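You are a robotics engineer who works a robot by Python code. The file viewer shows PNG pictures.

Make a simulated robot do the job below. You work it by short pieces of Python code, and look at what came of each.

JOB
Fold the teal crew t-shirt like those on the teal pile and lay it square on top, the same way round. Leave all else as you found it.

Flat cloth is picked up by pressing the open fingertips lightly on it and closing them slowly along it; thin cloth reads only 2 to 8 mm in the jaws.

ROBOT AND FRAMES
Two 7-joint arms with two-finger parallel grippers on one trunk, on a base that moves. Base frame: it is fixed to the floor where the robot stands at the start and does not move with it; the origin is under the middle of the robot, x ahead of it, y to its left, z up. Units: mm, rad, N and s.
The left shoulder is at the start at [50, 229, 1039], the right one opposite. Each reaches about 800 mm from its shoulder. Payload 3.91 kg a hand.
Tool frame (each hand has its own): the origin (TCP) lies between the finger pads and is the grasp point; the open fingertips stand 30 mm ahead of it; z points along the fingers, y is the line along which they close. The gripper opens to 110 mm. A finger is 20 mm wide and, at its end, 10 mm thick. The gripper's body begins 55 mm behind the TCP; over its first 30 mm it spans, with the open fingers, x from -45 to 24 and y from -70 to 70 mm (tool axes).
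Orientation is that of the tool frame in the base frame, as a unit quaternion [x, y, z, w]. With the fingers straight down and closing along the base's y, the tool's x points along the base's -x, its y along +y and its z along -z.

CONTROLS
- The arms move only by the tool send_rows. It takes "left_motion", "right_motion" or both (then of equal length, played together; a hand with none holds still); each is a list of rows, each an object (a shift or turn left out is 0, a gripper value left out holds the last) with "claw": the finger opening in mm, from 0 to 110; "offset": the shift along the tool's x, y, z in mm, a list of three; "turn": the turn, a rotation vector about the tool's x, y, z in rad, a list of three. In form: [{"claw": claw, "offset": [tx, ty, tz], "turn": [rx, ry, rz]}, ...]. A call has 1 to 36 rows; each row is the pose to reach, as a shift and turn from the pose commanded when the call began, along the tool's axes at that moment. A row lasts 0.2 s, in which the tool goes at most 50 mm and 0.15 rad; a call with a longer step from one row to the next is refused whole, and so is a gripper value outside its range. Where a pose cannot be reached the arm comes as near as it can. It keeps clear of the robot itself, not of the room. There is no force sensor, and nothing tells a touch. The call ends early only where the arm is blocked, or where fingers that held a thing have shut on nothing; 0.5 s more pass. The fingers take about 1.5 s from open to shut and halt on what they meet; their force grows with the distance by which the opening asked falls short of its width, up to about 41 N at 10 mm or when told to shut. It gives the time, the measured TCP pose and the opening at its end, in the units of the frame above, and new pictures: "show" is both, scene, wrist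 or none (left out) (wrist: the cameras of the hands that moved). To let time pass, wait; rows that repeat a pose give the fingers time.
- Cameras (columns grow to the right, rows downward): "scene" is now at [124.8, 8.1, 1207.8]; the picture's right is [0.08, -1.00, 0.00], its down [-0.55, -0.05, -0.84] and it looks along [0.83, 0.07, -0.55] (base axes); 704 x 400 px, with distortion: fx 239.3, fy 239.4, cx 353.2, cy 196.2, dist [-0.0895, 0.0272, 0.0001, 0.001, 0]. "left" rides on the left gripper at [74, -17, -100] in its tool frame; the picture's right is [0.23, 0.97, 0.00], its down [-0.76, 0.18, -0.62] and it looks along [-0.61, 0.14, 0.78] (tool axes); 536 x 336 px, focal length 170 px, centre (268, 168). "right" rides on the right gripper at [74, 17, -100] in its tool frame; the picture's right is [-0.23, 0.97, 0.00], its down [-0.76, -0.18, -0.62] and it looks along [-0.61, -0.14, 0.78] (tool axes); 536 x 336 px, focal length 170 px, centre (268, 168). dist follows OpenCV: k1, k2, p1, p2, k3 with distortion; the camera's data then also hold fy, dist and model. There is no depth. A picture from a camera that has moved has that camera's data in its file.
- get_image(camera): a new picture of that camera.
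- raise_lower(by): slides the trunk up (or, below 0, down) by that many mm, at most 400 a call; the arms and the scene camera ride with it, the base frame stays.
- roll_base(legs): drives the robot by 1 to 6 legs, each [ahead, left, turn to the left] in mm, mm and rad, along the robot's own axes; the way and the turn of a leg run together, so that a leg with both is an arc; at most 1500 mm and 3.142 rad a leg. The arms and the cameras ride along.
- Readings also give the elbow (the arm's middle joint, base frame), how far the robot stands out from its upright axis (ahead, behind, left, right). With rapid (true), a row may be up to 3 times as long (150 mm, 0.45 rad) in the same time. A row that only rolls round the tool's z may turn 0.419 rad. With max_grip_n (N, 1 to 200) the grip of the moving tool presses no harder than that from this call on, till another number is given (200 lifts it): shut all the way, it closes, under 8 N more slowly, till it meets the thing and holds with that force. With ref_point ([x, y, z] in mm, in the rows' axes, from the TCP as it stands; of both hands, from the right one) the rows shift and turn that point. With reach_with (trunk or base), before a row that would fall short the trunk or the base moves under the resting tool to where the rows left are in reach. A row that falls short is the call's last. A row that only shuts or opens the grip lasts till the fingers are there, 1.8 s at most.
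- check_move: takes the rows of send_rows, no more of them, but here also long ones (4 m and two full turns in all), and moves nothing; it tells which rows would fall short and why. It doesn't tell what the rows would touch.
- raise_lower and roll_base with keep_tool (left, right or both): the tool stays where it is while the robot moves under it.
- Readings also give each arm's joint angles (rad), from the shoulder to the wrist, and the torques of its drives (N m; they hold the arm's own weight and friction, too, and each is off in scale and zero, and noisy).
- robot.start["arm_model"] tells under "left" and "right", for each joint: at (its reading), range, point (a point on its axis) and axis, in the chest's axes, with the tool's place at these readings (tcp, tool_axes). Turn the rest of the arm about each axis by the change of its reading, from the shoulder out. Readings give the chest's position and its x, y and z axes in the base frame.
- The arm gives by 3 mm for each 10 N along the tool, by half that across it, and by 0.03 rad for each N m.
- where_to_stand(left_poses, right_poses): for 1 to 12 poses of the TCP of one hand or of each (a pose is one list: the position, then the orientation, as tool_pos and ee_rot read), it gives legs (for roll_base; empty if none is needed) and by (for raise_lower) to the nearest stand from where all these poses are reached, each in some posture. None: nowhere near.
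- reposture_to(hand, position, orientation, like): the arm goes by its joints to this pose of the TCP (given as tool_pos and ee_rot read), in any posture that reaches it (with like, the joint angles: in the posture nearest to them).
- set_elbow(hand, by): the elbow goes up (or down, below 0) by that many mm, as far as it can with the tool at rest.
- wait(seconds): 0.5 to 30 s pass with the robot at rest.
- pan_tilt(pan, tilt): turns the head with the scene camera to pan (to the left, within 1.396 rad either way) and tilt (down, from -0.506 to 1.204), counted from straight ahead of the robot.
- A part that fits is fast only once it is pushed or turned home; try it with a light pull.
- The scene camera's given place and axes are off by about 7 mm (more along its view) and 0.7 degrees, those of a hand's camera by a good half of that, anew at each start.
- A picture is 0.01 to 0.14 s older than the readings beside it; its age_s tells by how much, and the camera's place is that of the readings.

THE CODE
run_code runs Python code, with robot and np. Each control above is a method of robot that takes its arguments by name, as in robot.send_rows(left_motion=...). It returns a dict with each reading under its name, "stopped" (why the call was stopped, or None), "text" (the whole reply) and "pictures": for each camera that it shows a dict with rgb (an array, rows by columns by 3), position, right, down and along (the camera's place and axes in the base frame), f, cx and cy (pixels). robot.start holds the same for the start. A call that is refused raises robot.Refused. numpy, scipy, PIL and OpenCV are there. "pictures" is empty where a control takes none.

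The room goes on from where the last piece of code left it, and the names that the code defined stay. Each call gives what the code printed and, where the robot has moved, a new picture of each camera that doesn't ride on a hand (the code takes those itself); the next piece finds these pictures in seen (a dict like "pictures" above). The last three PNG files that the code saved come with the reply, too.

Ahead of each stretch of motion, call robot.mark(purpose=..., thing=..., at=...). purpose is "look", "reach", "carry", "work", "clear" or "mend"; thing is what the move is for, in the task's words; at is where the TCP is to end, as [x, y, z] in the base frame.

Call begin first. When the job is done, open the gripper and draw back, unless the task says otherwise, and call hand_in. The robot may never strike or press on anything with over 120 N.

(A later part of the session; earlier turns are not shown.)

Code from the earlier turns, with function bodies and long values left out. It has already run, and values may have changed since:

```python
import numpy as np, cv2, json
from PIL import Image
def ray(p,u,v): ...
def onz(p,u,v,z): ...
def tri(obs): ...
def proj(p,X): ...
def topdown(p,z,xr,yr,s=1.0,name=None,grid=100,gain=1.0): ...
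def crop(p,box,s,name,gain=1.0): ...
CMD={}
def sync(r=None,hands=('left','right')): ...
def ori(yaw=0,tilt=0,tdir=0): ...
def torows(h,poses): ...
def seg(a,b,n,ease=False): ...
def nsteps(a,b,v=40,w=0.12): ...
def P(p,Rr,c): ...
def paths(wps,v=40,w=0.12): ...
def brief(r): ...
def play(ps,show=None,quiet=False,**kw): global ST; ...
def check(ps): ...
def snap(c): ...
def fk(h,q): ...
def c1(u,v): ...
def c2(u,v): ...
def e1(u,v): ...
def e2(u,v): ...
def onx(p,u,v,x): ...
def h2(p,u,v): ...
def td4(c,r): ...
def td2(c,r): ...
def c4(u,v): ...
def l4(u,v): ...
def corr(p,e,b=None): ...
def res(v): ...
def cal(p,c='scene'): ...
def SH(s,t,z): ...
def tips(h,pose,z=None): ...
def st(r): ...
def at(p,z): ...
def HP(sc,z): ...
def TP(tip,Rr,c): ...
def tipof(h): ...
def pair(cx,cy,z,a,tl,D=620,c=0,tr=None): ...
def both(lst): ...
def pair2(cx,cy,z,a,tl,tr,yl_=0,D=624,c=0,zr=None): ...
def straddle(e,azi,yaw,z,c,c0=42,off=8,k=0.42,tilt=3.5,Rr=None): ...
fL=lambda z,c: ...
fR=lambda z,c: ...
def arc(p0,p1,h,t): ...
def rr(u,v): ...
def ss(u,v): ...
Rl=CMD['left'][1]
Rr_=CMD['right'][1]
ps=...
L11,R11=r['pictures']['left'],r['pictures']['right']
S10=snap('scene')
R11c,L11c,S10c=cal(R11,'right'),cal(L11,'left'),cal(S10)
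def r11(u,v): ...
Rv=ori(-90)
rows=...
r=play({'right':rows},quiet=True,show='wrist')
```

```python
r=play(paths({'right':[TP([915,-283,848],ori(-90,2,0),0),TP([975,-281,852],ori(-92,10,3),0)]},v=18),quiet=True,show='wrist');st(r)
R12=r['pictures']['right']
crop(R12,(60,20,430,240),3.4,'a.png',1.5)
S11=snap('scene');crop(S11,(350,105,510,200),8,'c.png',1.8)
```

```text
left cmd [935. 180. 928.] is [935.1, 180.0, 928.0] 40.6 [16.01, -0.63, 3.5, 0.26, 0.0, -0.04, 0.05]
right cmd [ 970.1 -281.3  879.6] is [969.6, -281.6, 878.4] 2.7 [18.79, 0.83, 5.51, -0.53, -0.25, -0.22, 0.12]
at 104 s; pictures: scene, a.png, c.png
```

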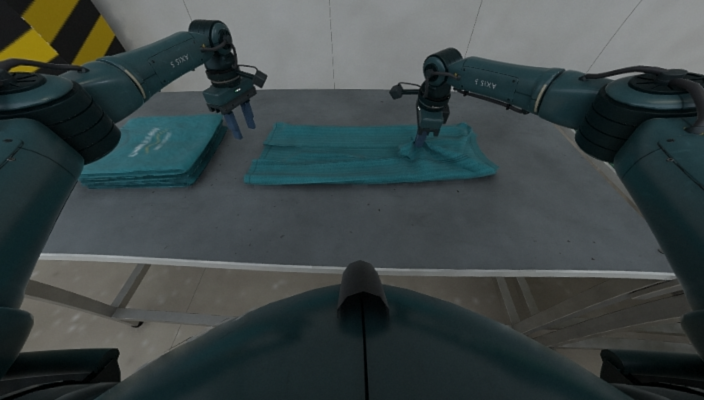

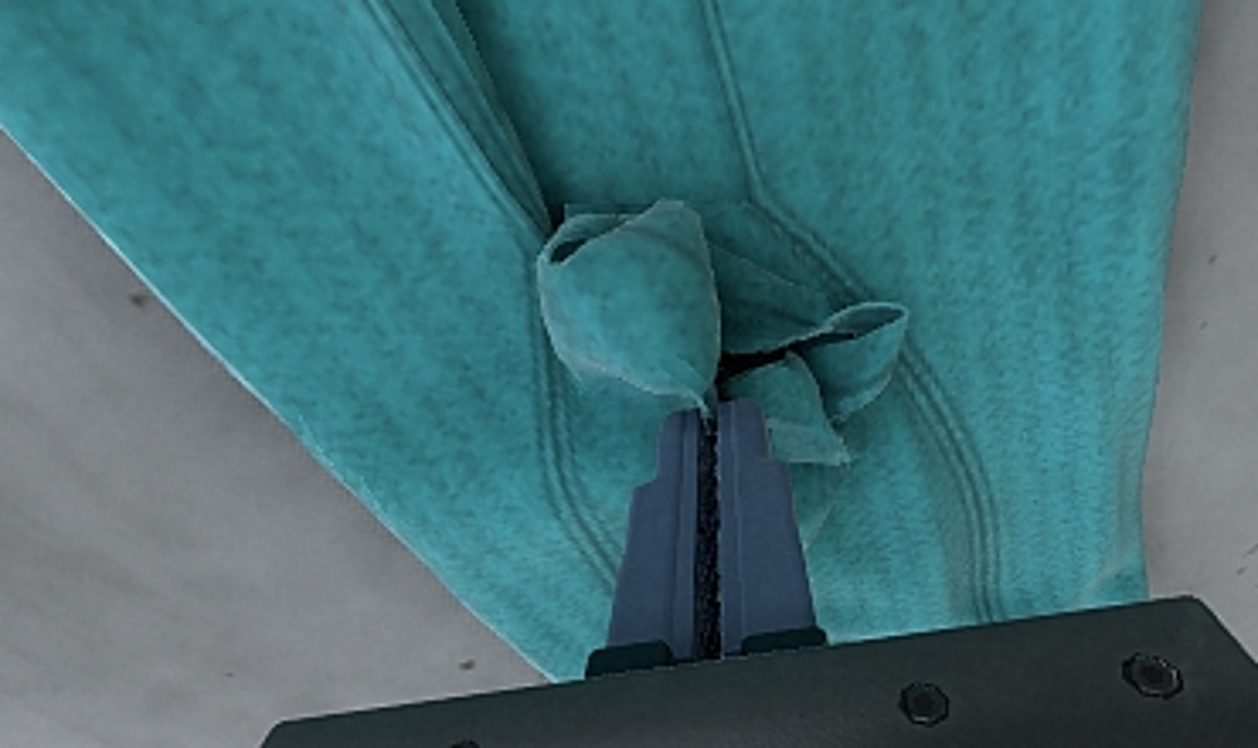

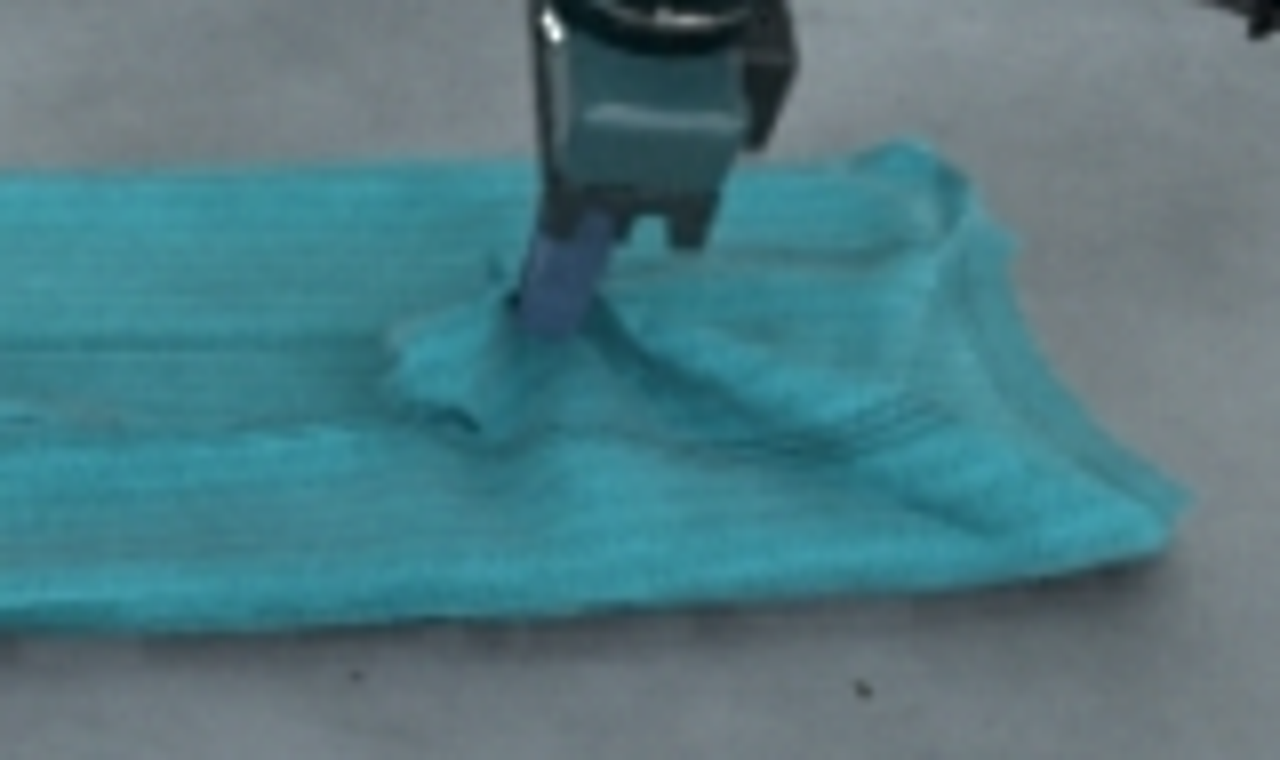

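```python
Rv=ori(-92,10,3)
rows=[TP([979,-281,840],Rv,0),TP([981,-281,831],Rv,0),TP([981,-281,831],Rv,16),TP([981,-281,832],Rv,28),TP([990,-282,850],Rv,32),TP([1002,-290,875],ori(-92,14,3),36),TP([1008,-295,890],ori(-92,16,3),36)]
r=play({'right':rows},quiet=True,show='wrist');st(r)
R12=r['pictures']['right'];R12c=cal(R12,'right')
crop(R12,(60,0,430,240),3.4,'a.png',1.5)
topdown(R12c,822,(820,1180),(-500,-180),3,'b.png',grid=50,gain=1.4)
S11=snap('scene');topdown(cal(S11),812,(780,1200),(-560,240),1.7,'td.png',grid=50,gain=1.6);
```

```text
left cmd [935. 180. 928.] is [935.1, 180.0, 927.9] 40.6 [15.89, -0.13, 3.24, 0.51, -0.03, -0.03, 0.02]
right cmd [1000.3 -295.4  916.9] is [999.4, -295.8, 915.6] 35.5 [18.8, -0.6, 5.83, -1.23, -0.07, -0.09, 0.04]
at 106 s; pictures: scene, a.png, b.png, td.png
```

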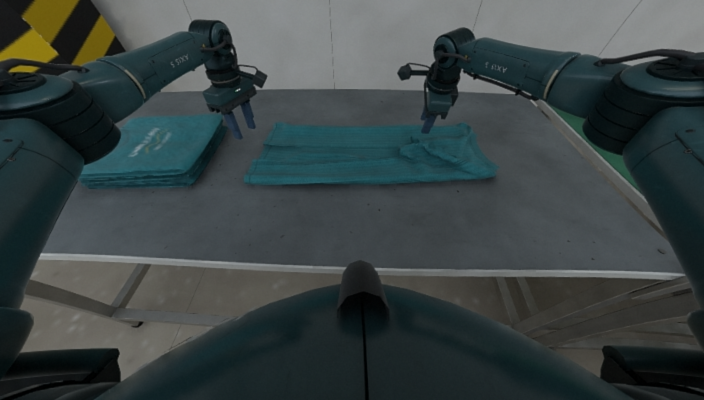

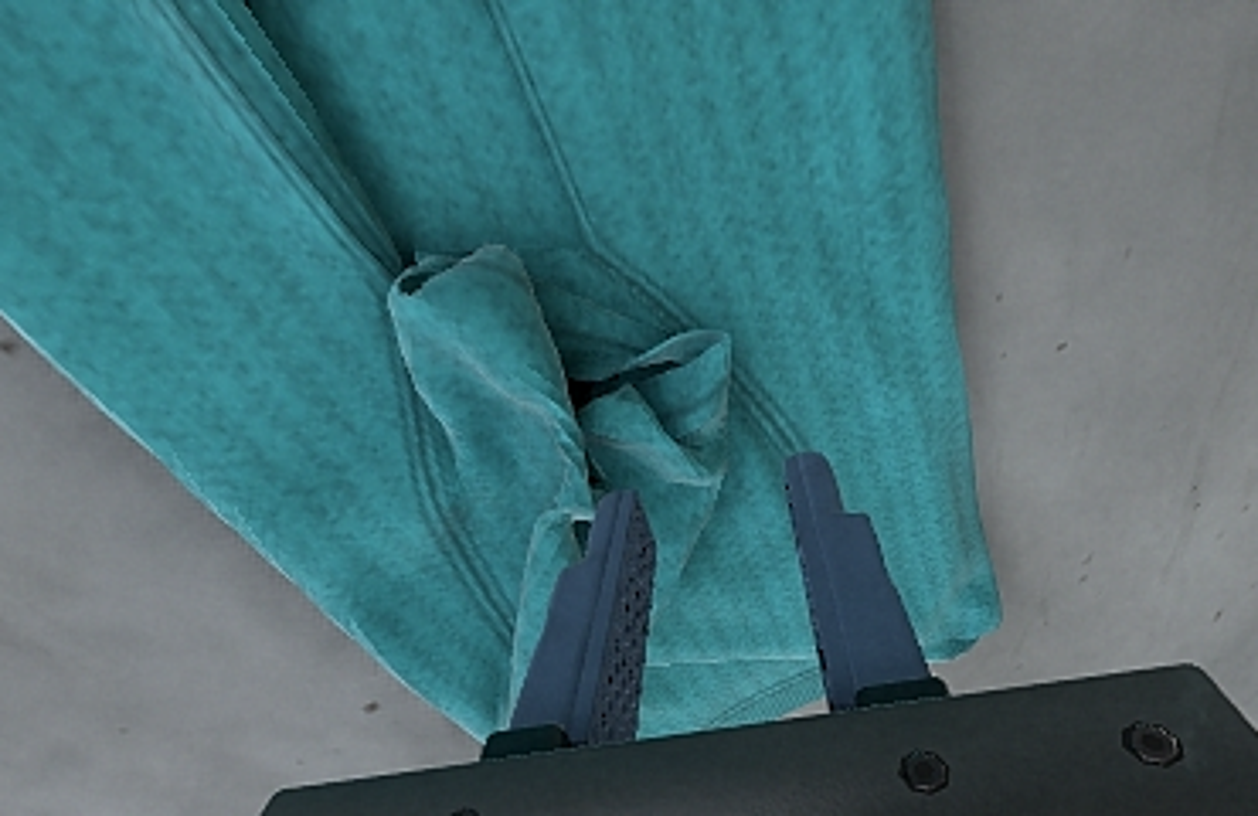

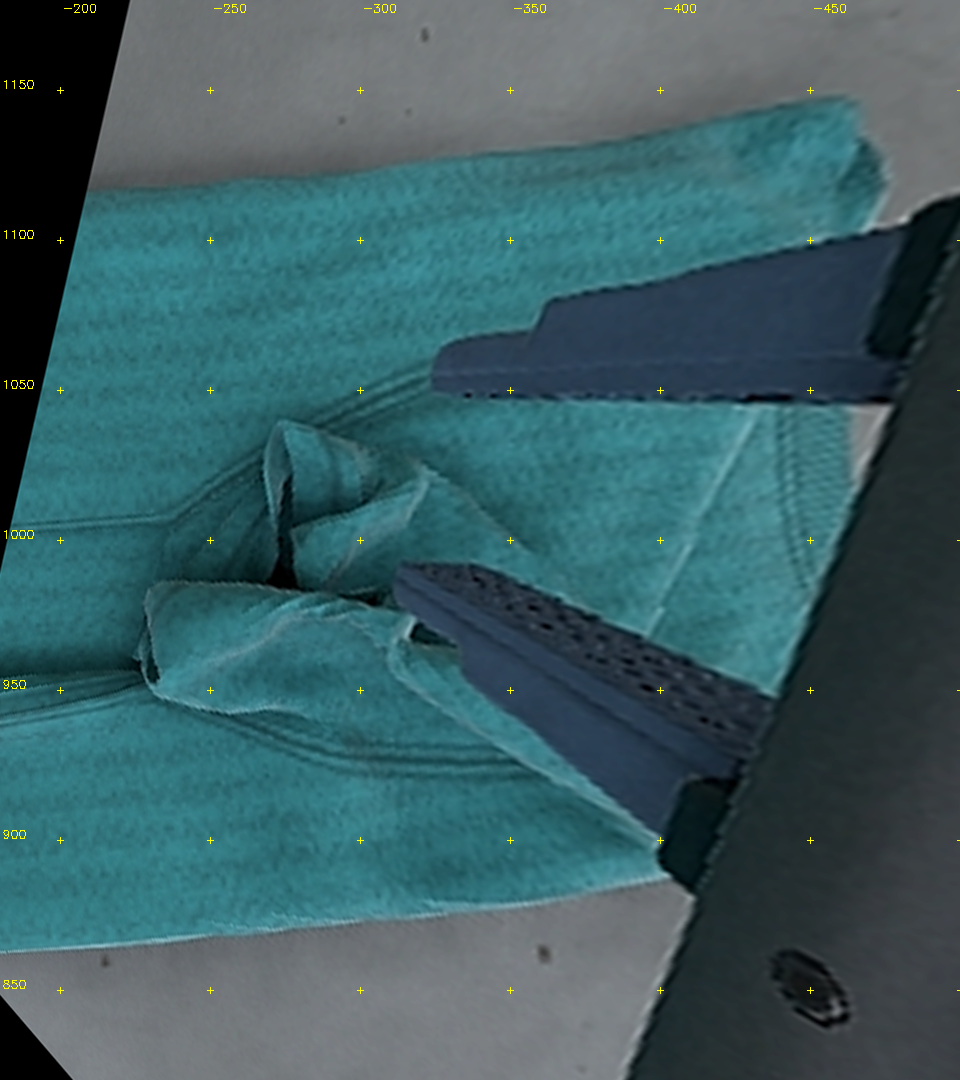

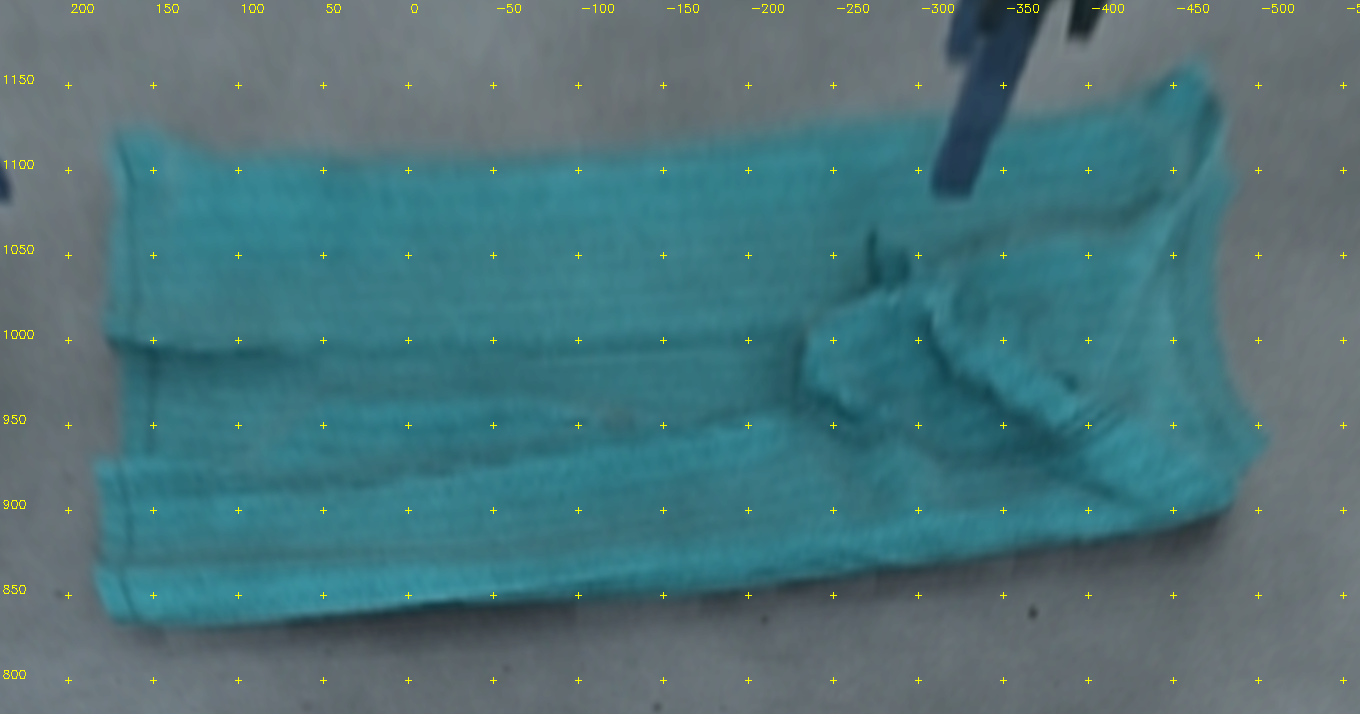

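```python
S11c=cal(S11)
crop(R12,(150,55,300,185),8,'b.png',1.7)
crop(S11,(380,115,510,190),10,'a.png',2.0)
im=np.array(Image.open('a.png'))
def r12(u,v): return (R12c,60+u/3.4-.5,v/3.4-.5)
for a in[(492,245),(392,292),(728,333),(630,388),(718,484),(540,515),(560,410),(995,620)]:
    pts=np.array([proj(S11c,onz(*r12(*a),z)) for z in(810,820,830,840,850,860)]);pts=((pts+.5-[380,115])*10).astype(np.int32)
    cv2.polylines(im,[pts],False,(255,255,0),1)
    for q in pts: cv2.circle(im,tuple(int(x) for x in q),2,(255,0,0),-1)
    cv2.putText(im,str(a),tuple(int(x) for x in pts[0]),0,0.4,(255,255,255),1)
Image.fromarray(im).save('c.png')
```

```text
at 106 s; pictures: b.png, a.png, c.png
```

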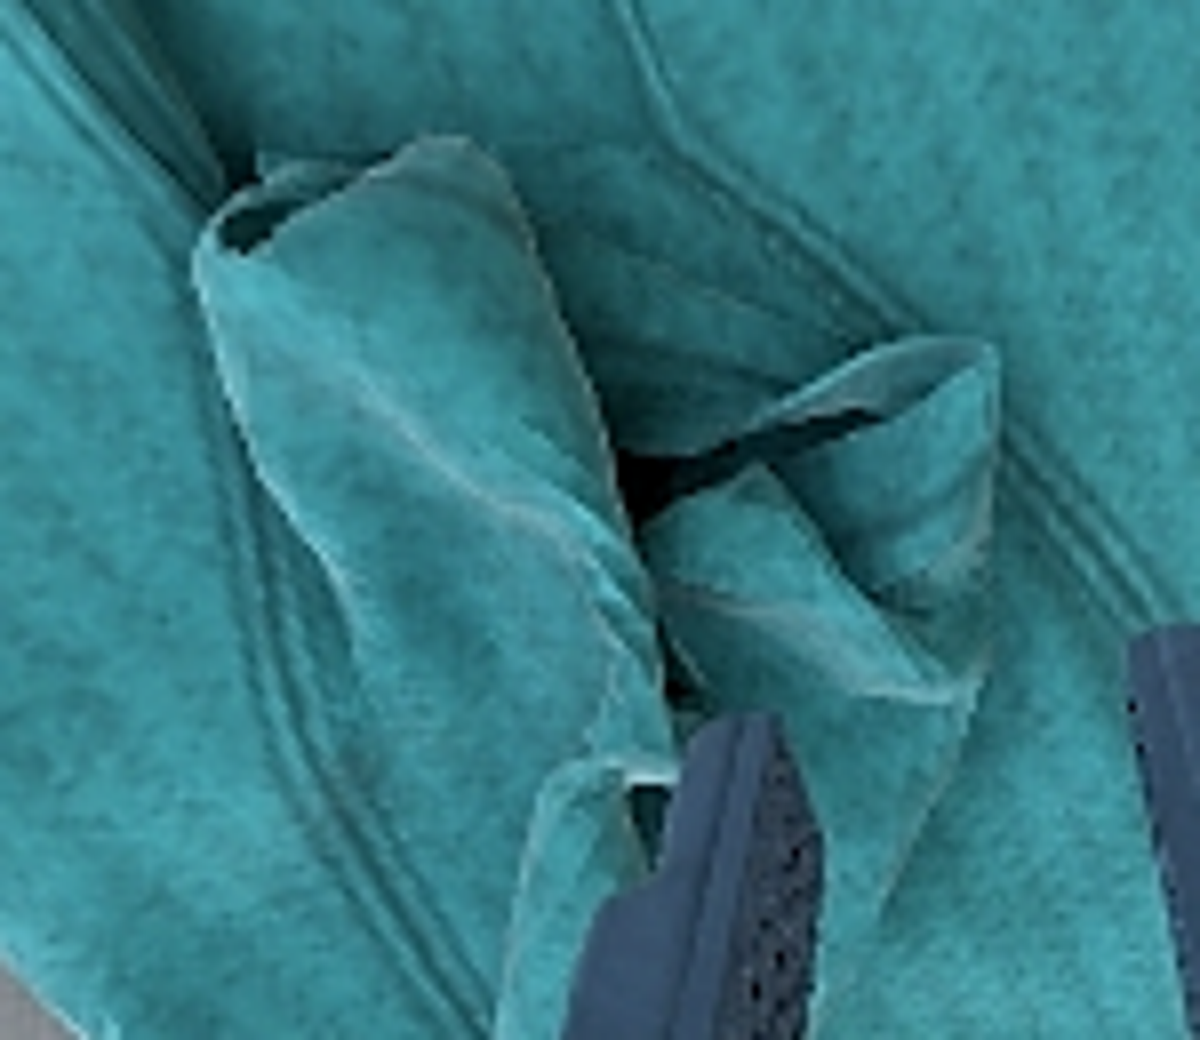

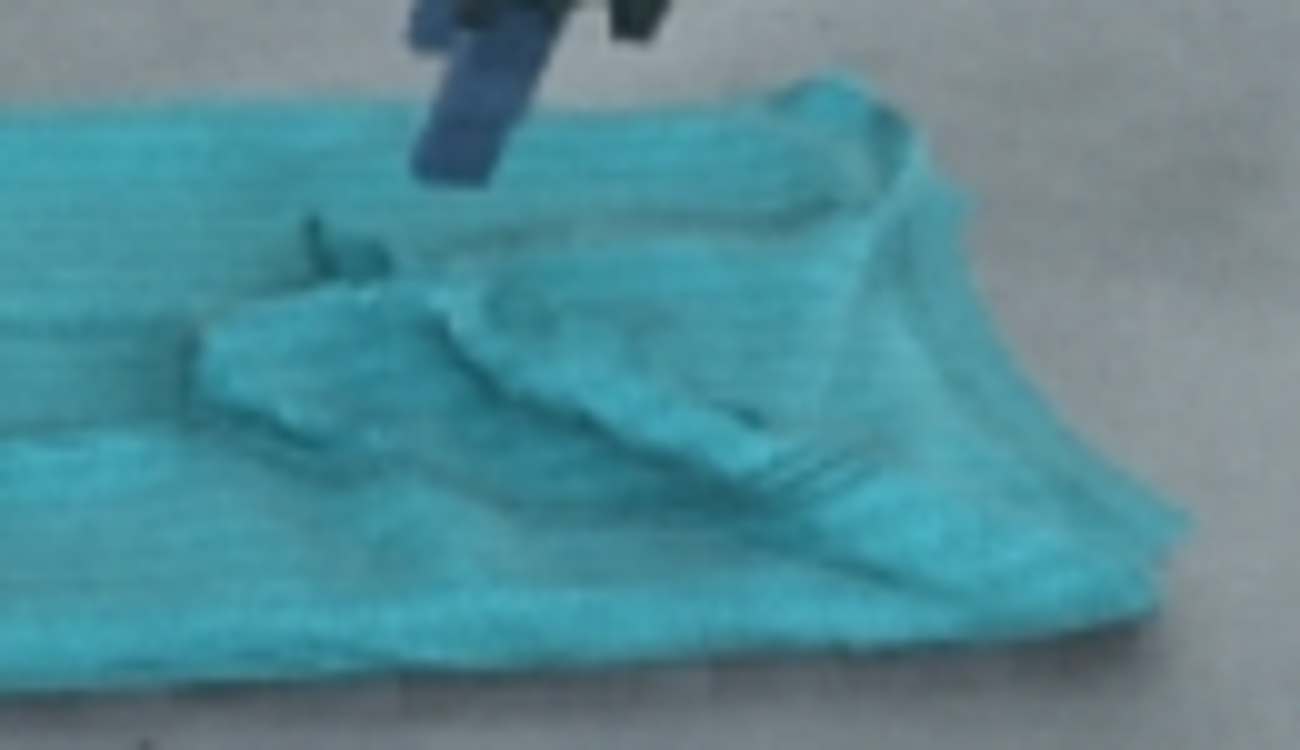

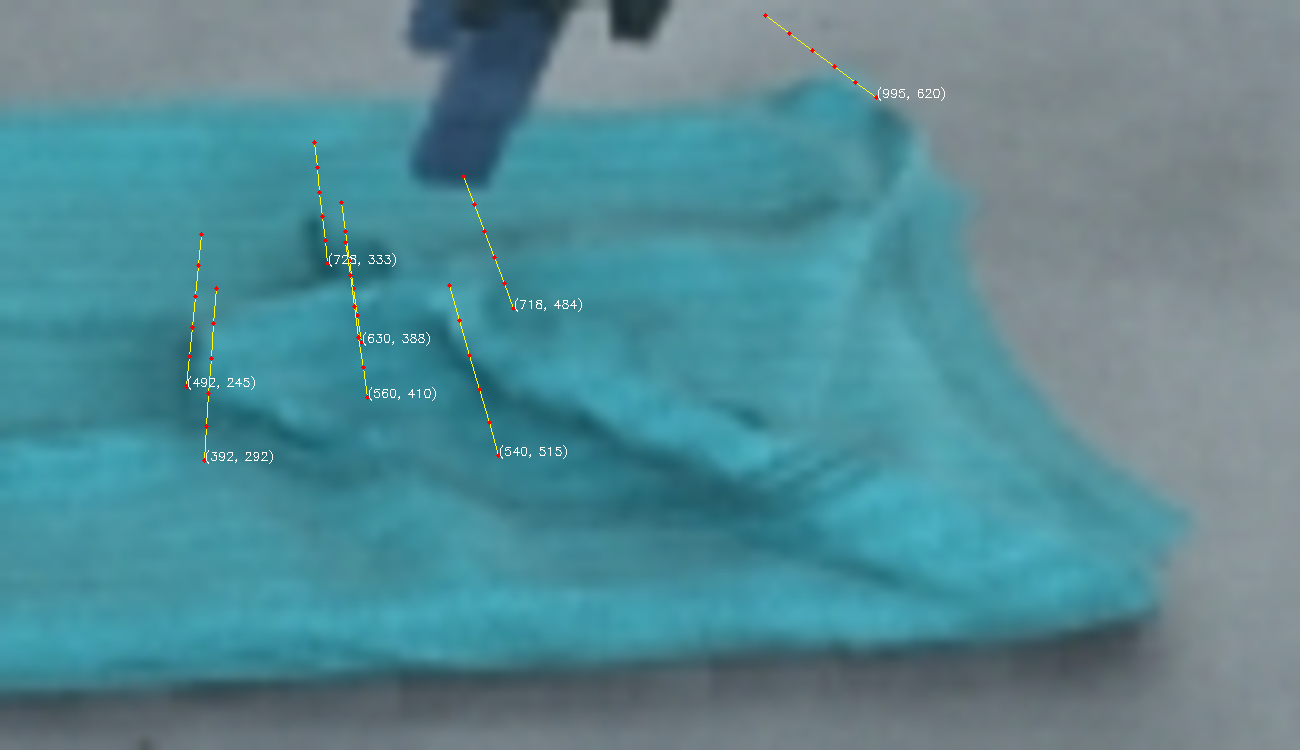

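```python
robot.mark(purpose='mend',thing='sleeve of the teal crew t-shirt',at=[1000,-296,847])
Rv=ori(-10,15,0)
ps=paths({'right':[TP([1006,-296,868],Rv,44),TP([1006,-296,836],Rv,44)]},v=18,w=0.14)
c=check(ps)
if 'every row' in c['text']:
    r=play(ps,quiet=True,show='wrist');st(r);print(r['right_joint angles'])
    R13=r['pictures']['right'];crop(R13,(130,30,410,220),4.5,'a.png',1.6)
```

```text
every row is in reach
left cmd [935. 180. 928.] is [935.2, 180.0, 927.9] 40.6 [15.86, -0.65, 3.32, 0.35, 0.0, -0.05, 0.02]
right cmd [ 998.8 -296.   863. ] is [998.2, -295.6, 861.2] 44.5 [18.39, -0.11, 5.15, -0.48, -0.16, -0.19, 0.1]
[1.58, 0.375, -1.782, 0.916, -1.59, 1.197, -2.332]
at 109 s; pictures: scene, a.png
```

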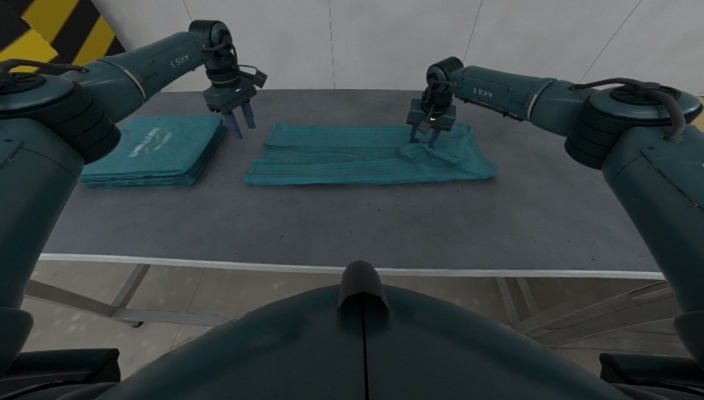

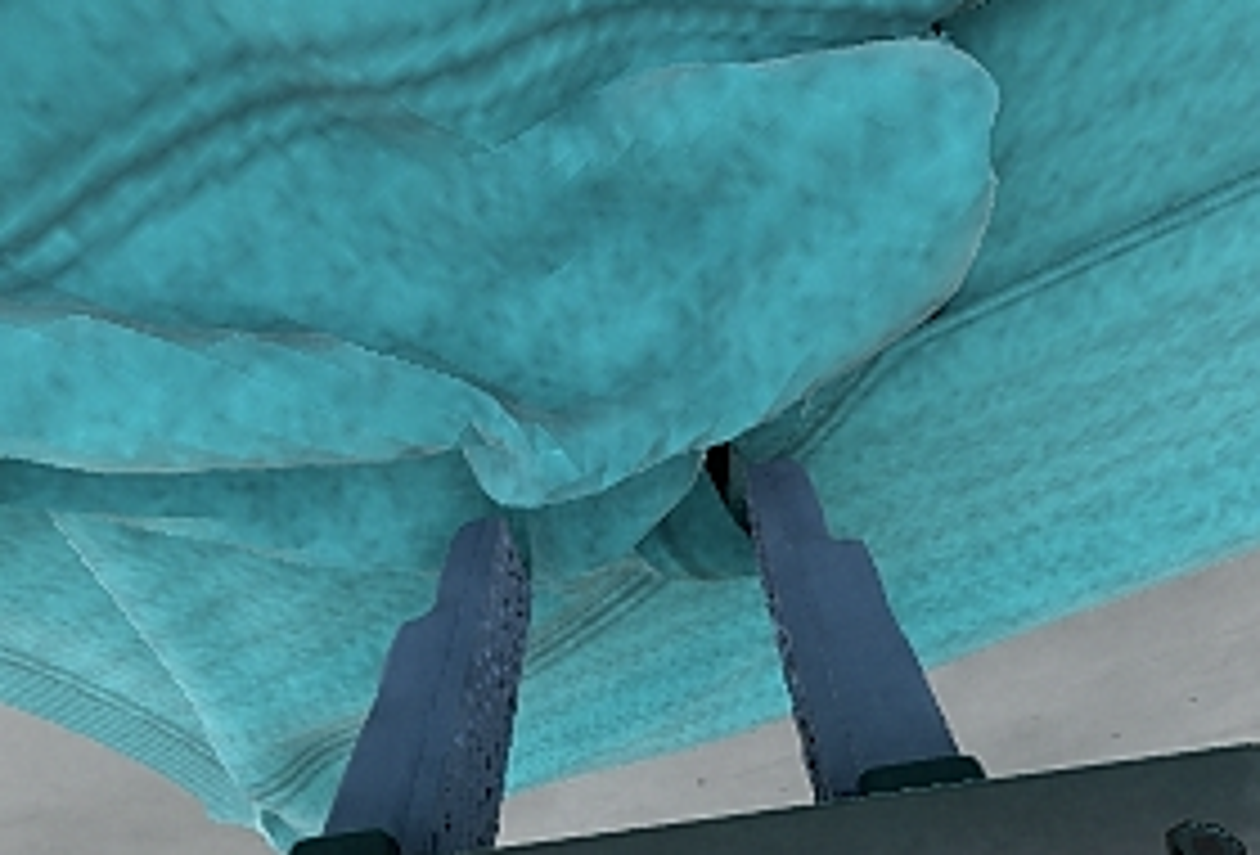

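```python
rows=[TP([1010,-297,828],Rv,44),TP([1010,-297,822],Rv,44)]+[TP([1010,-297,822],Rv,c) for c in(32,22,12,0,0)]
r=play({'right':rows},quiet=True);st(r)
if r['right_opening']>1:
    r=play(paths({'right':[TP([1018,-300,848],Rv,0),TP([1044,-316,866],ori(-12,22,0),0)]},v=16),quiet=True,show='wrist');st(r)
R13=snap('right');crop(R13,(60,0,480,240),3,'a.png',1.6)
S12=snap('scene');crop(S12,(380,115,510,190),10,'b.png',2.0)
```

```text
left cmd [935. 180. 928.] is [935.1, 180.0, 927.9] 40.6 [15.8, -0.43, 3.65, 0.73, -0.04, -0.04, 0.05]
right cmd [1002.8 -297.   849. ] is [1002.0, -297.2, 847.9] 3.9 [18.38, 0.46, 4.89, -0.81, -0.17, -0.17, 0.09]
left cmd [935. 180. 928.] is [935.1, 180.0, 928.0] 40.6 [15.95, -0.73, 3.26, 0.2, -0.06, -0.08, 0.01]
right cmd [1033.5 -316.   892. ] is [1032.9, -316.8, 891.3] 3.9 [19.41, -0.1, 5.3, -0.82, -0.35, -0.3, 0.13]
at 118 s; pictures: scene, a.png, b.png
```

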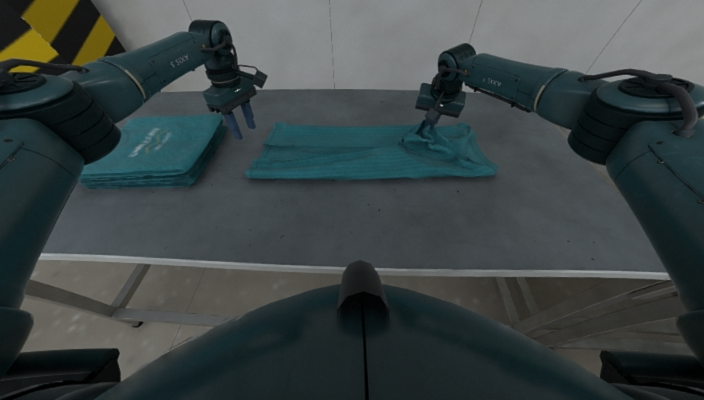

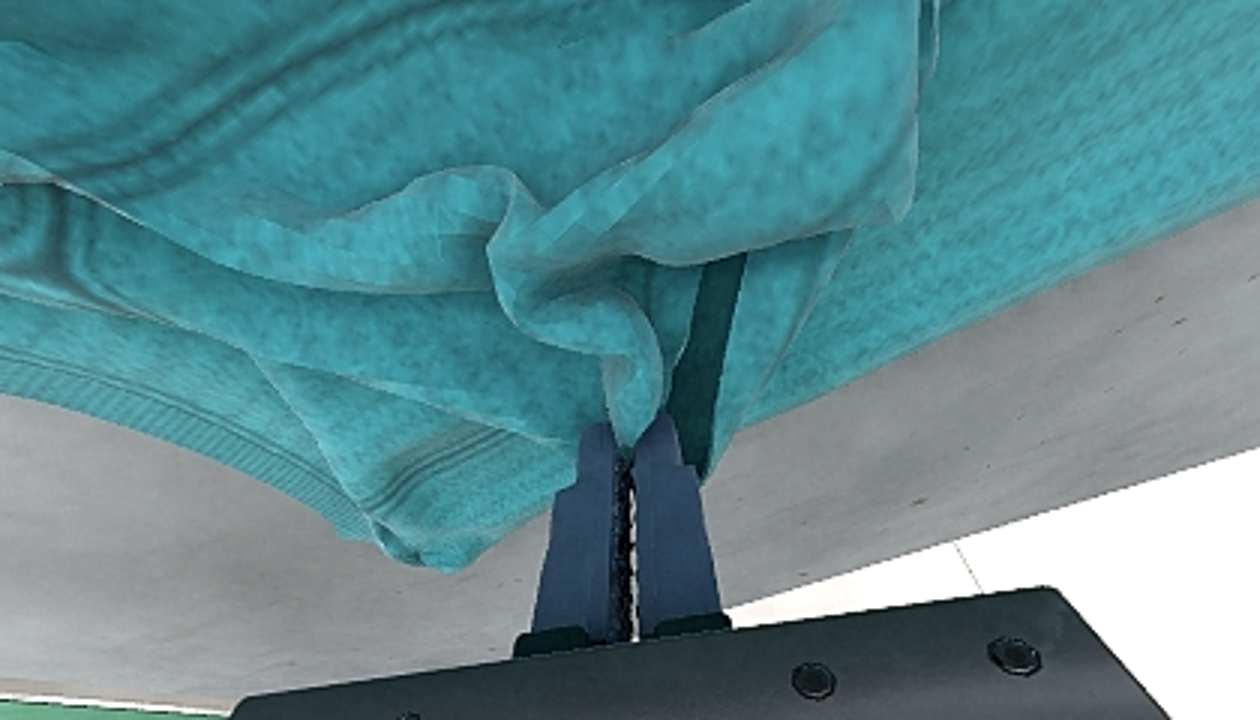

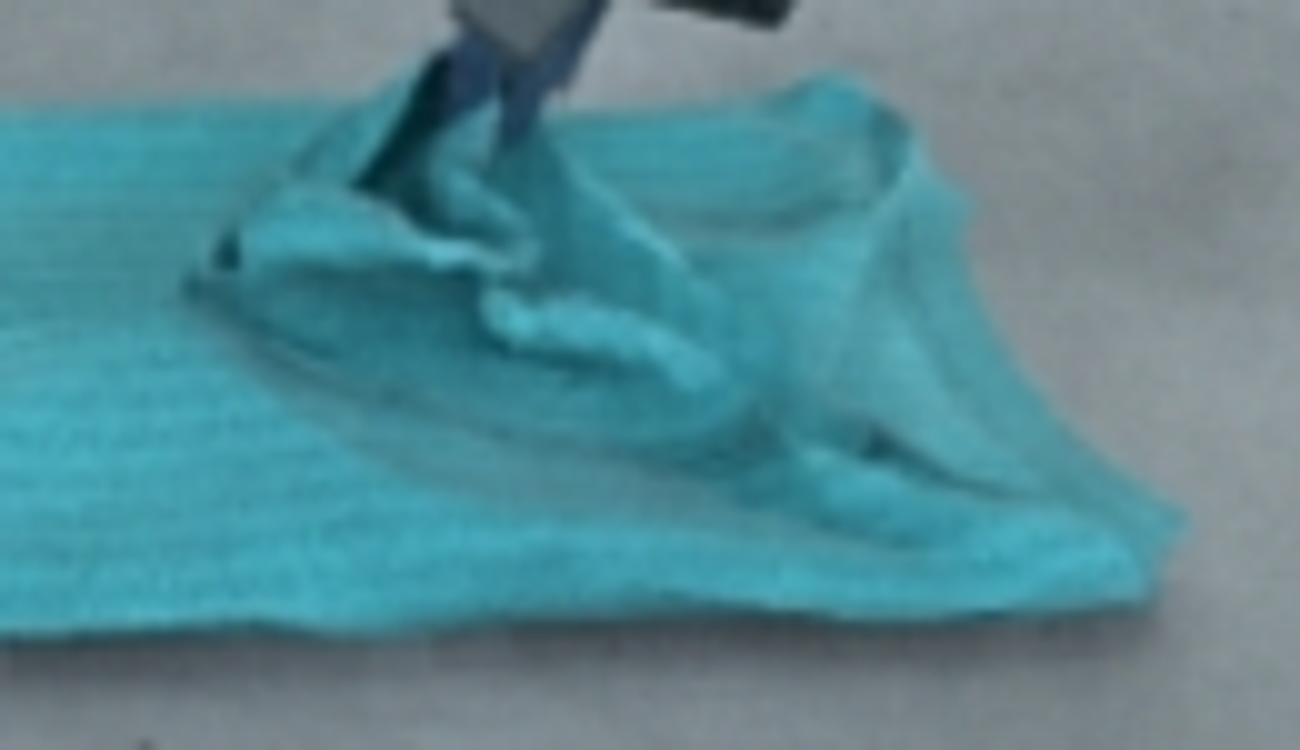

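```python
topdown(cal(S12),812,(780,1200),(-560,240),1.7,'td.png',grid=50,gain=1.6)
L13=snap('left');topdown(cal(L13,'left'),812,(780,1150),(50,330),2.5,'c.png',grid=50,gain=1.4)
crop(R13,(0,0,536,260),2.6,'a.png',1.5)
```

```text
at 118 s; pictures: td.png, c.png, a.png
```

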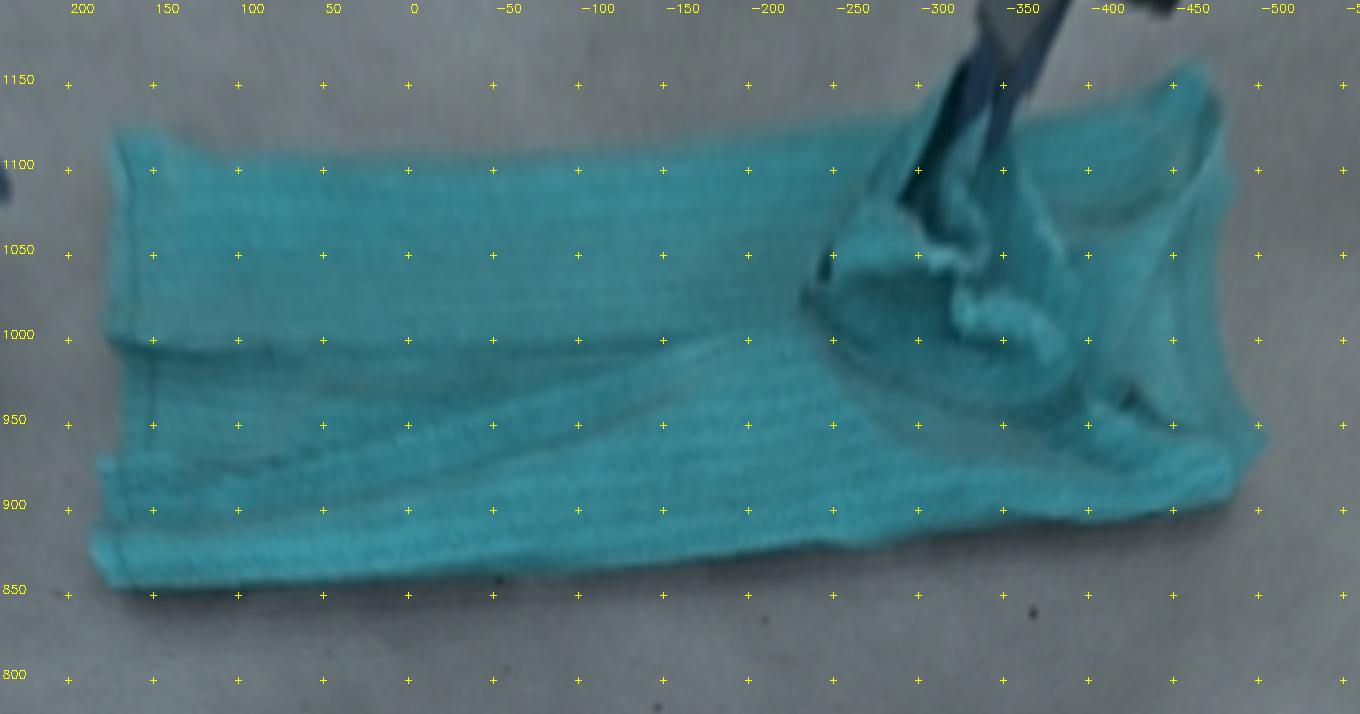

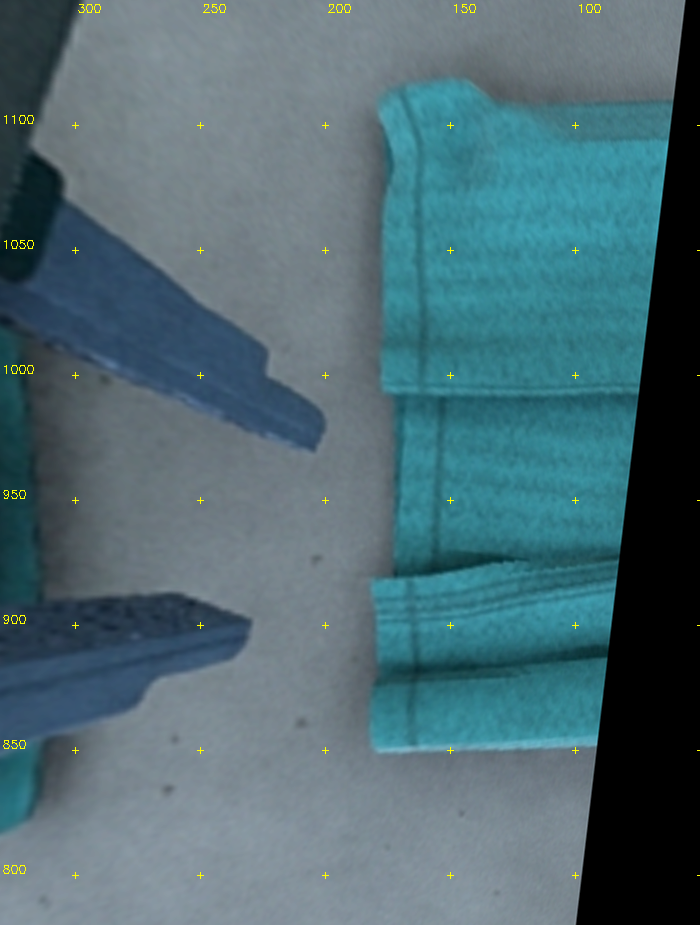

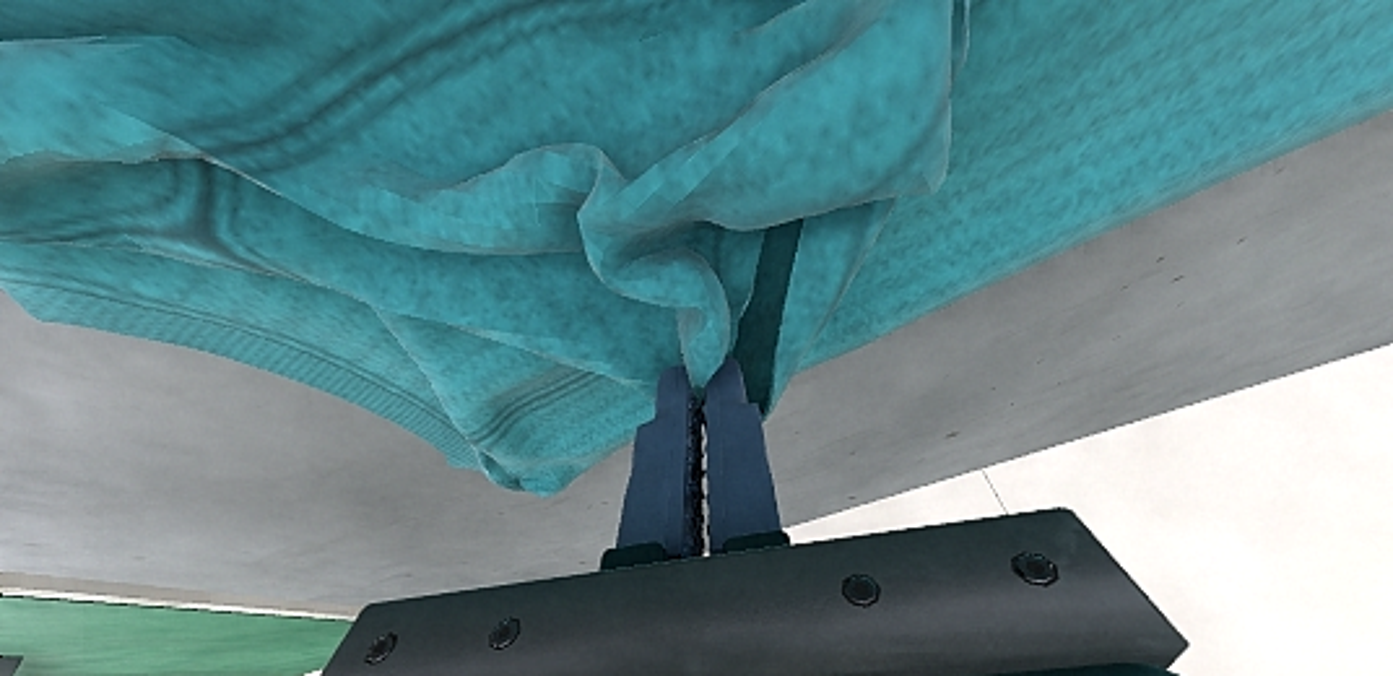

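```python
robot.mark(purpose='mend',thing='near side fold of the teal crew t-shirt',at=[910,164,838])
Rv=ori(93)
rows=paths({'left':[P([912,164,870],Rv,36),P([912,164,845],Rv,36)]},v=25)['left']+[P([912,164,838],Rv,36)]
r=play({'left':rows},quiet=True,show='wrist');st(r)
crop(r['pictures']['left'],(170,60,370,210),5,'a.png',1.4)
```

```text
left cmd [912. 164. 838.] is [912.2, 163.7, 838.9] 34.3 [13.52, -0.5, 3.51, 0.6, 0.07, -0.28, 0.0]
right cmd [1033.5 -316.   892. ] is [1032.5, -316.6, 891.1] 3.9 [19.17, -0.21, 5.37, -0.73, -0.26, -0.23, 0.01]
at 120 s; pictures: scene, a.png
```

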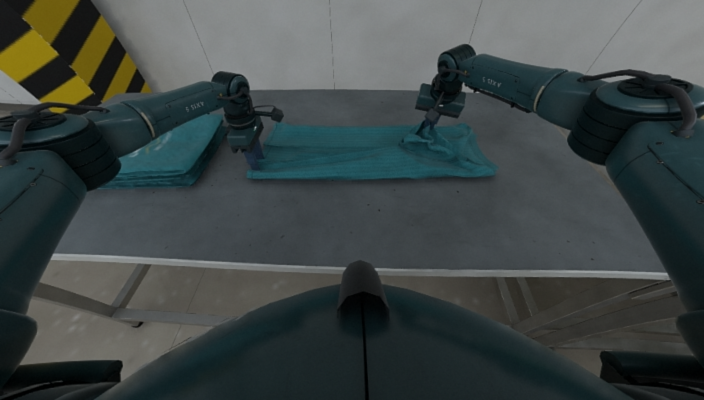

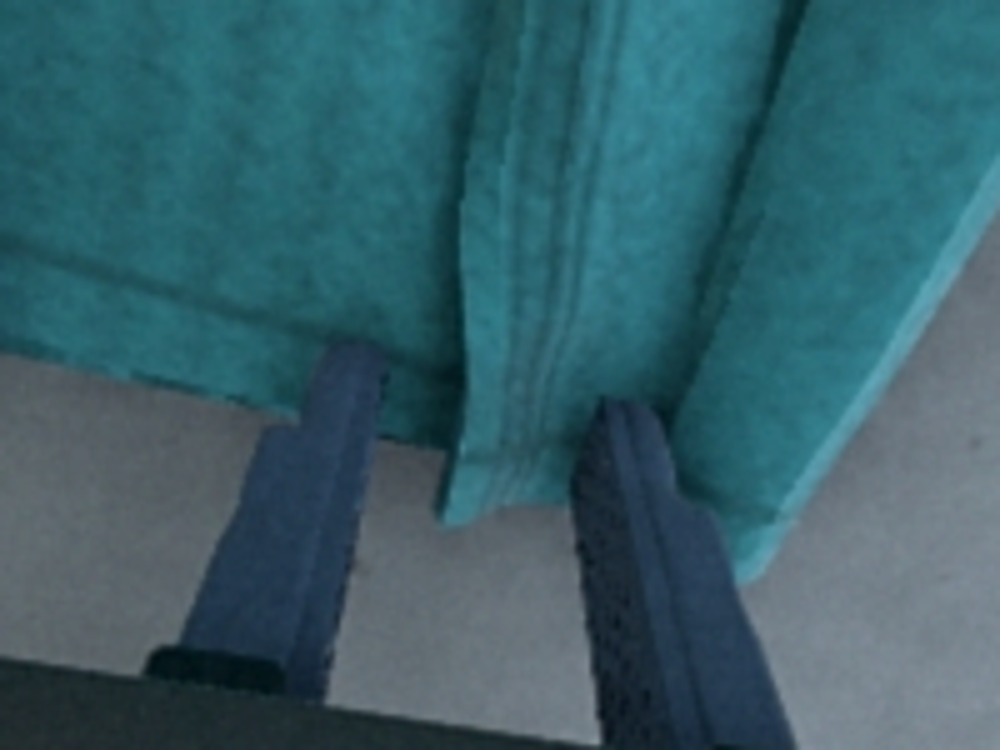

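```python
rows=[P([912-(34-max(c,6))*0.45,164,838.3],Rv,c) for c in(29,24,19,14,8,0,0)]
r=play({'left':rows},quiet=True);st(r)
if r['left_opening']>1:
    W={'left':[TP([882,163,836],ori(93),0),TP([848,162,856],ori(93),0),TP([815,160,850],ori(92,3,0),0)],
       'right':[TP([990,-310,915],ori(-12,18,0),0),TP([905,-306,965],ori(-12,14,0),0),TP([822,-304,958],ori(-12,12,0),0)]}
    r=play(paths(W,v=22),quiet=True,show='wrist');st(r)
    crop(r['pictures']['left'],(0,0,536,336),2,'c.png',1.3)
    R14=r['pictures']['right'];crop(R14,(0,0,536,260),2.6,'a.png',1.5)
    S13=snap('scene');crop(S13,(220,70,540,230),4.5,'b.png',1.9)
```

```text
left cmd [899.4 164.  838.3] is [900.4, 163.0, 839.2] 2.3 [13.28, -0.33, 3.7, 0.43, 0.04, -0.05, 0.04]
right cmd [1033.5 -316.   892. ] is [1032.6, -316.6, 891.2] 3.9 [19.15, 0.18, 4.92, -0.98, -0.26, -0.23, 0.07]
left cmd [813.5 160.  878. ] is [813.7, 159.4, 877.5] 2.3 [12.14, -1.08, 5.55, 0.15, -0.01, -0.08, -0.02]
right cmd [ 816.2 -304.   985.4] is [815.8, -304.7, 984.2] 3.9 [12.88, -1.77, 6.6, -0.97, -0.11, -0.05, 0.05]
at 125 s; pictures: scene, c.png, a.png, b.png
```

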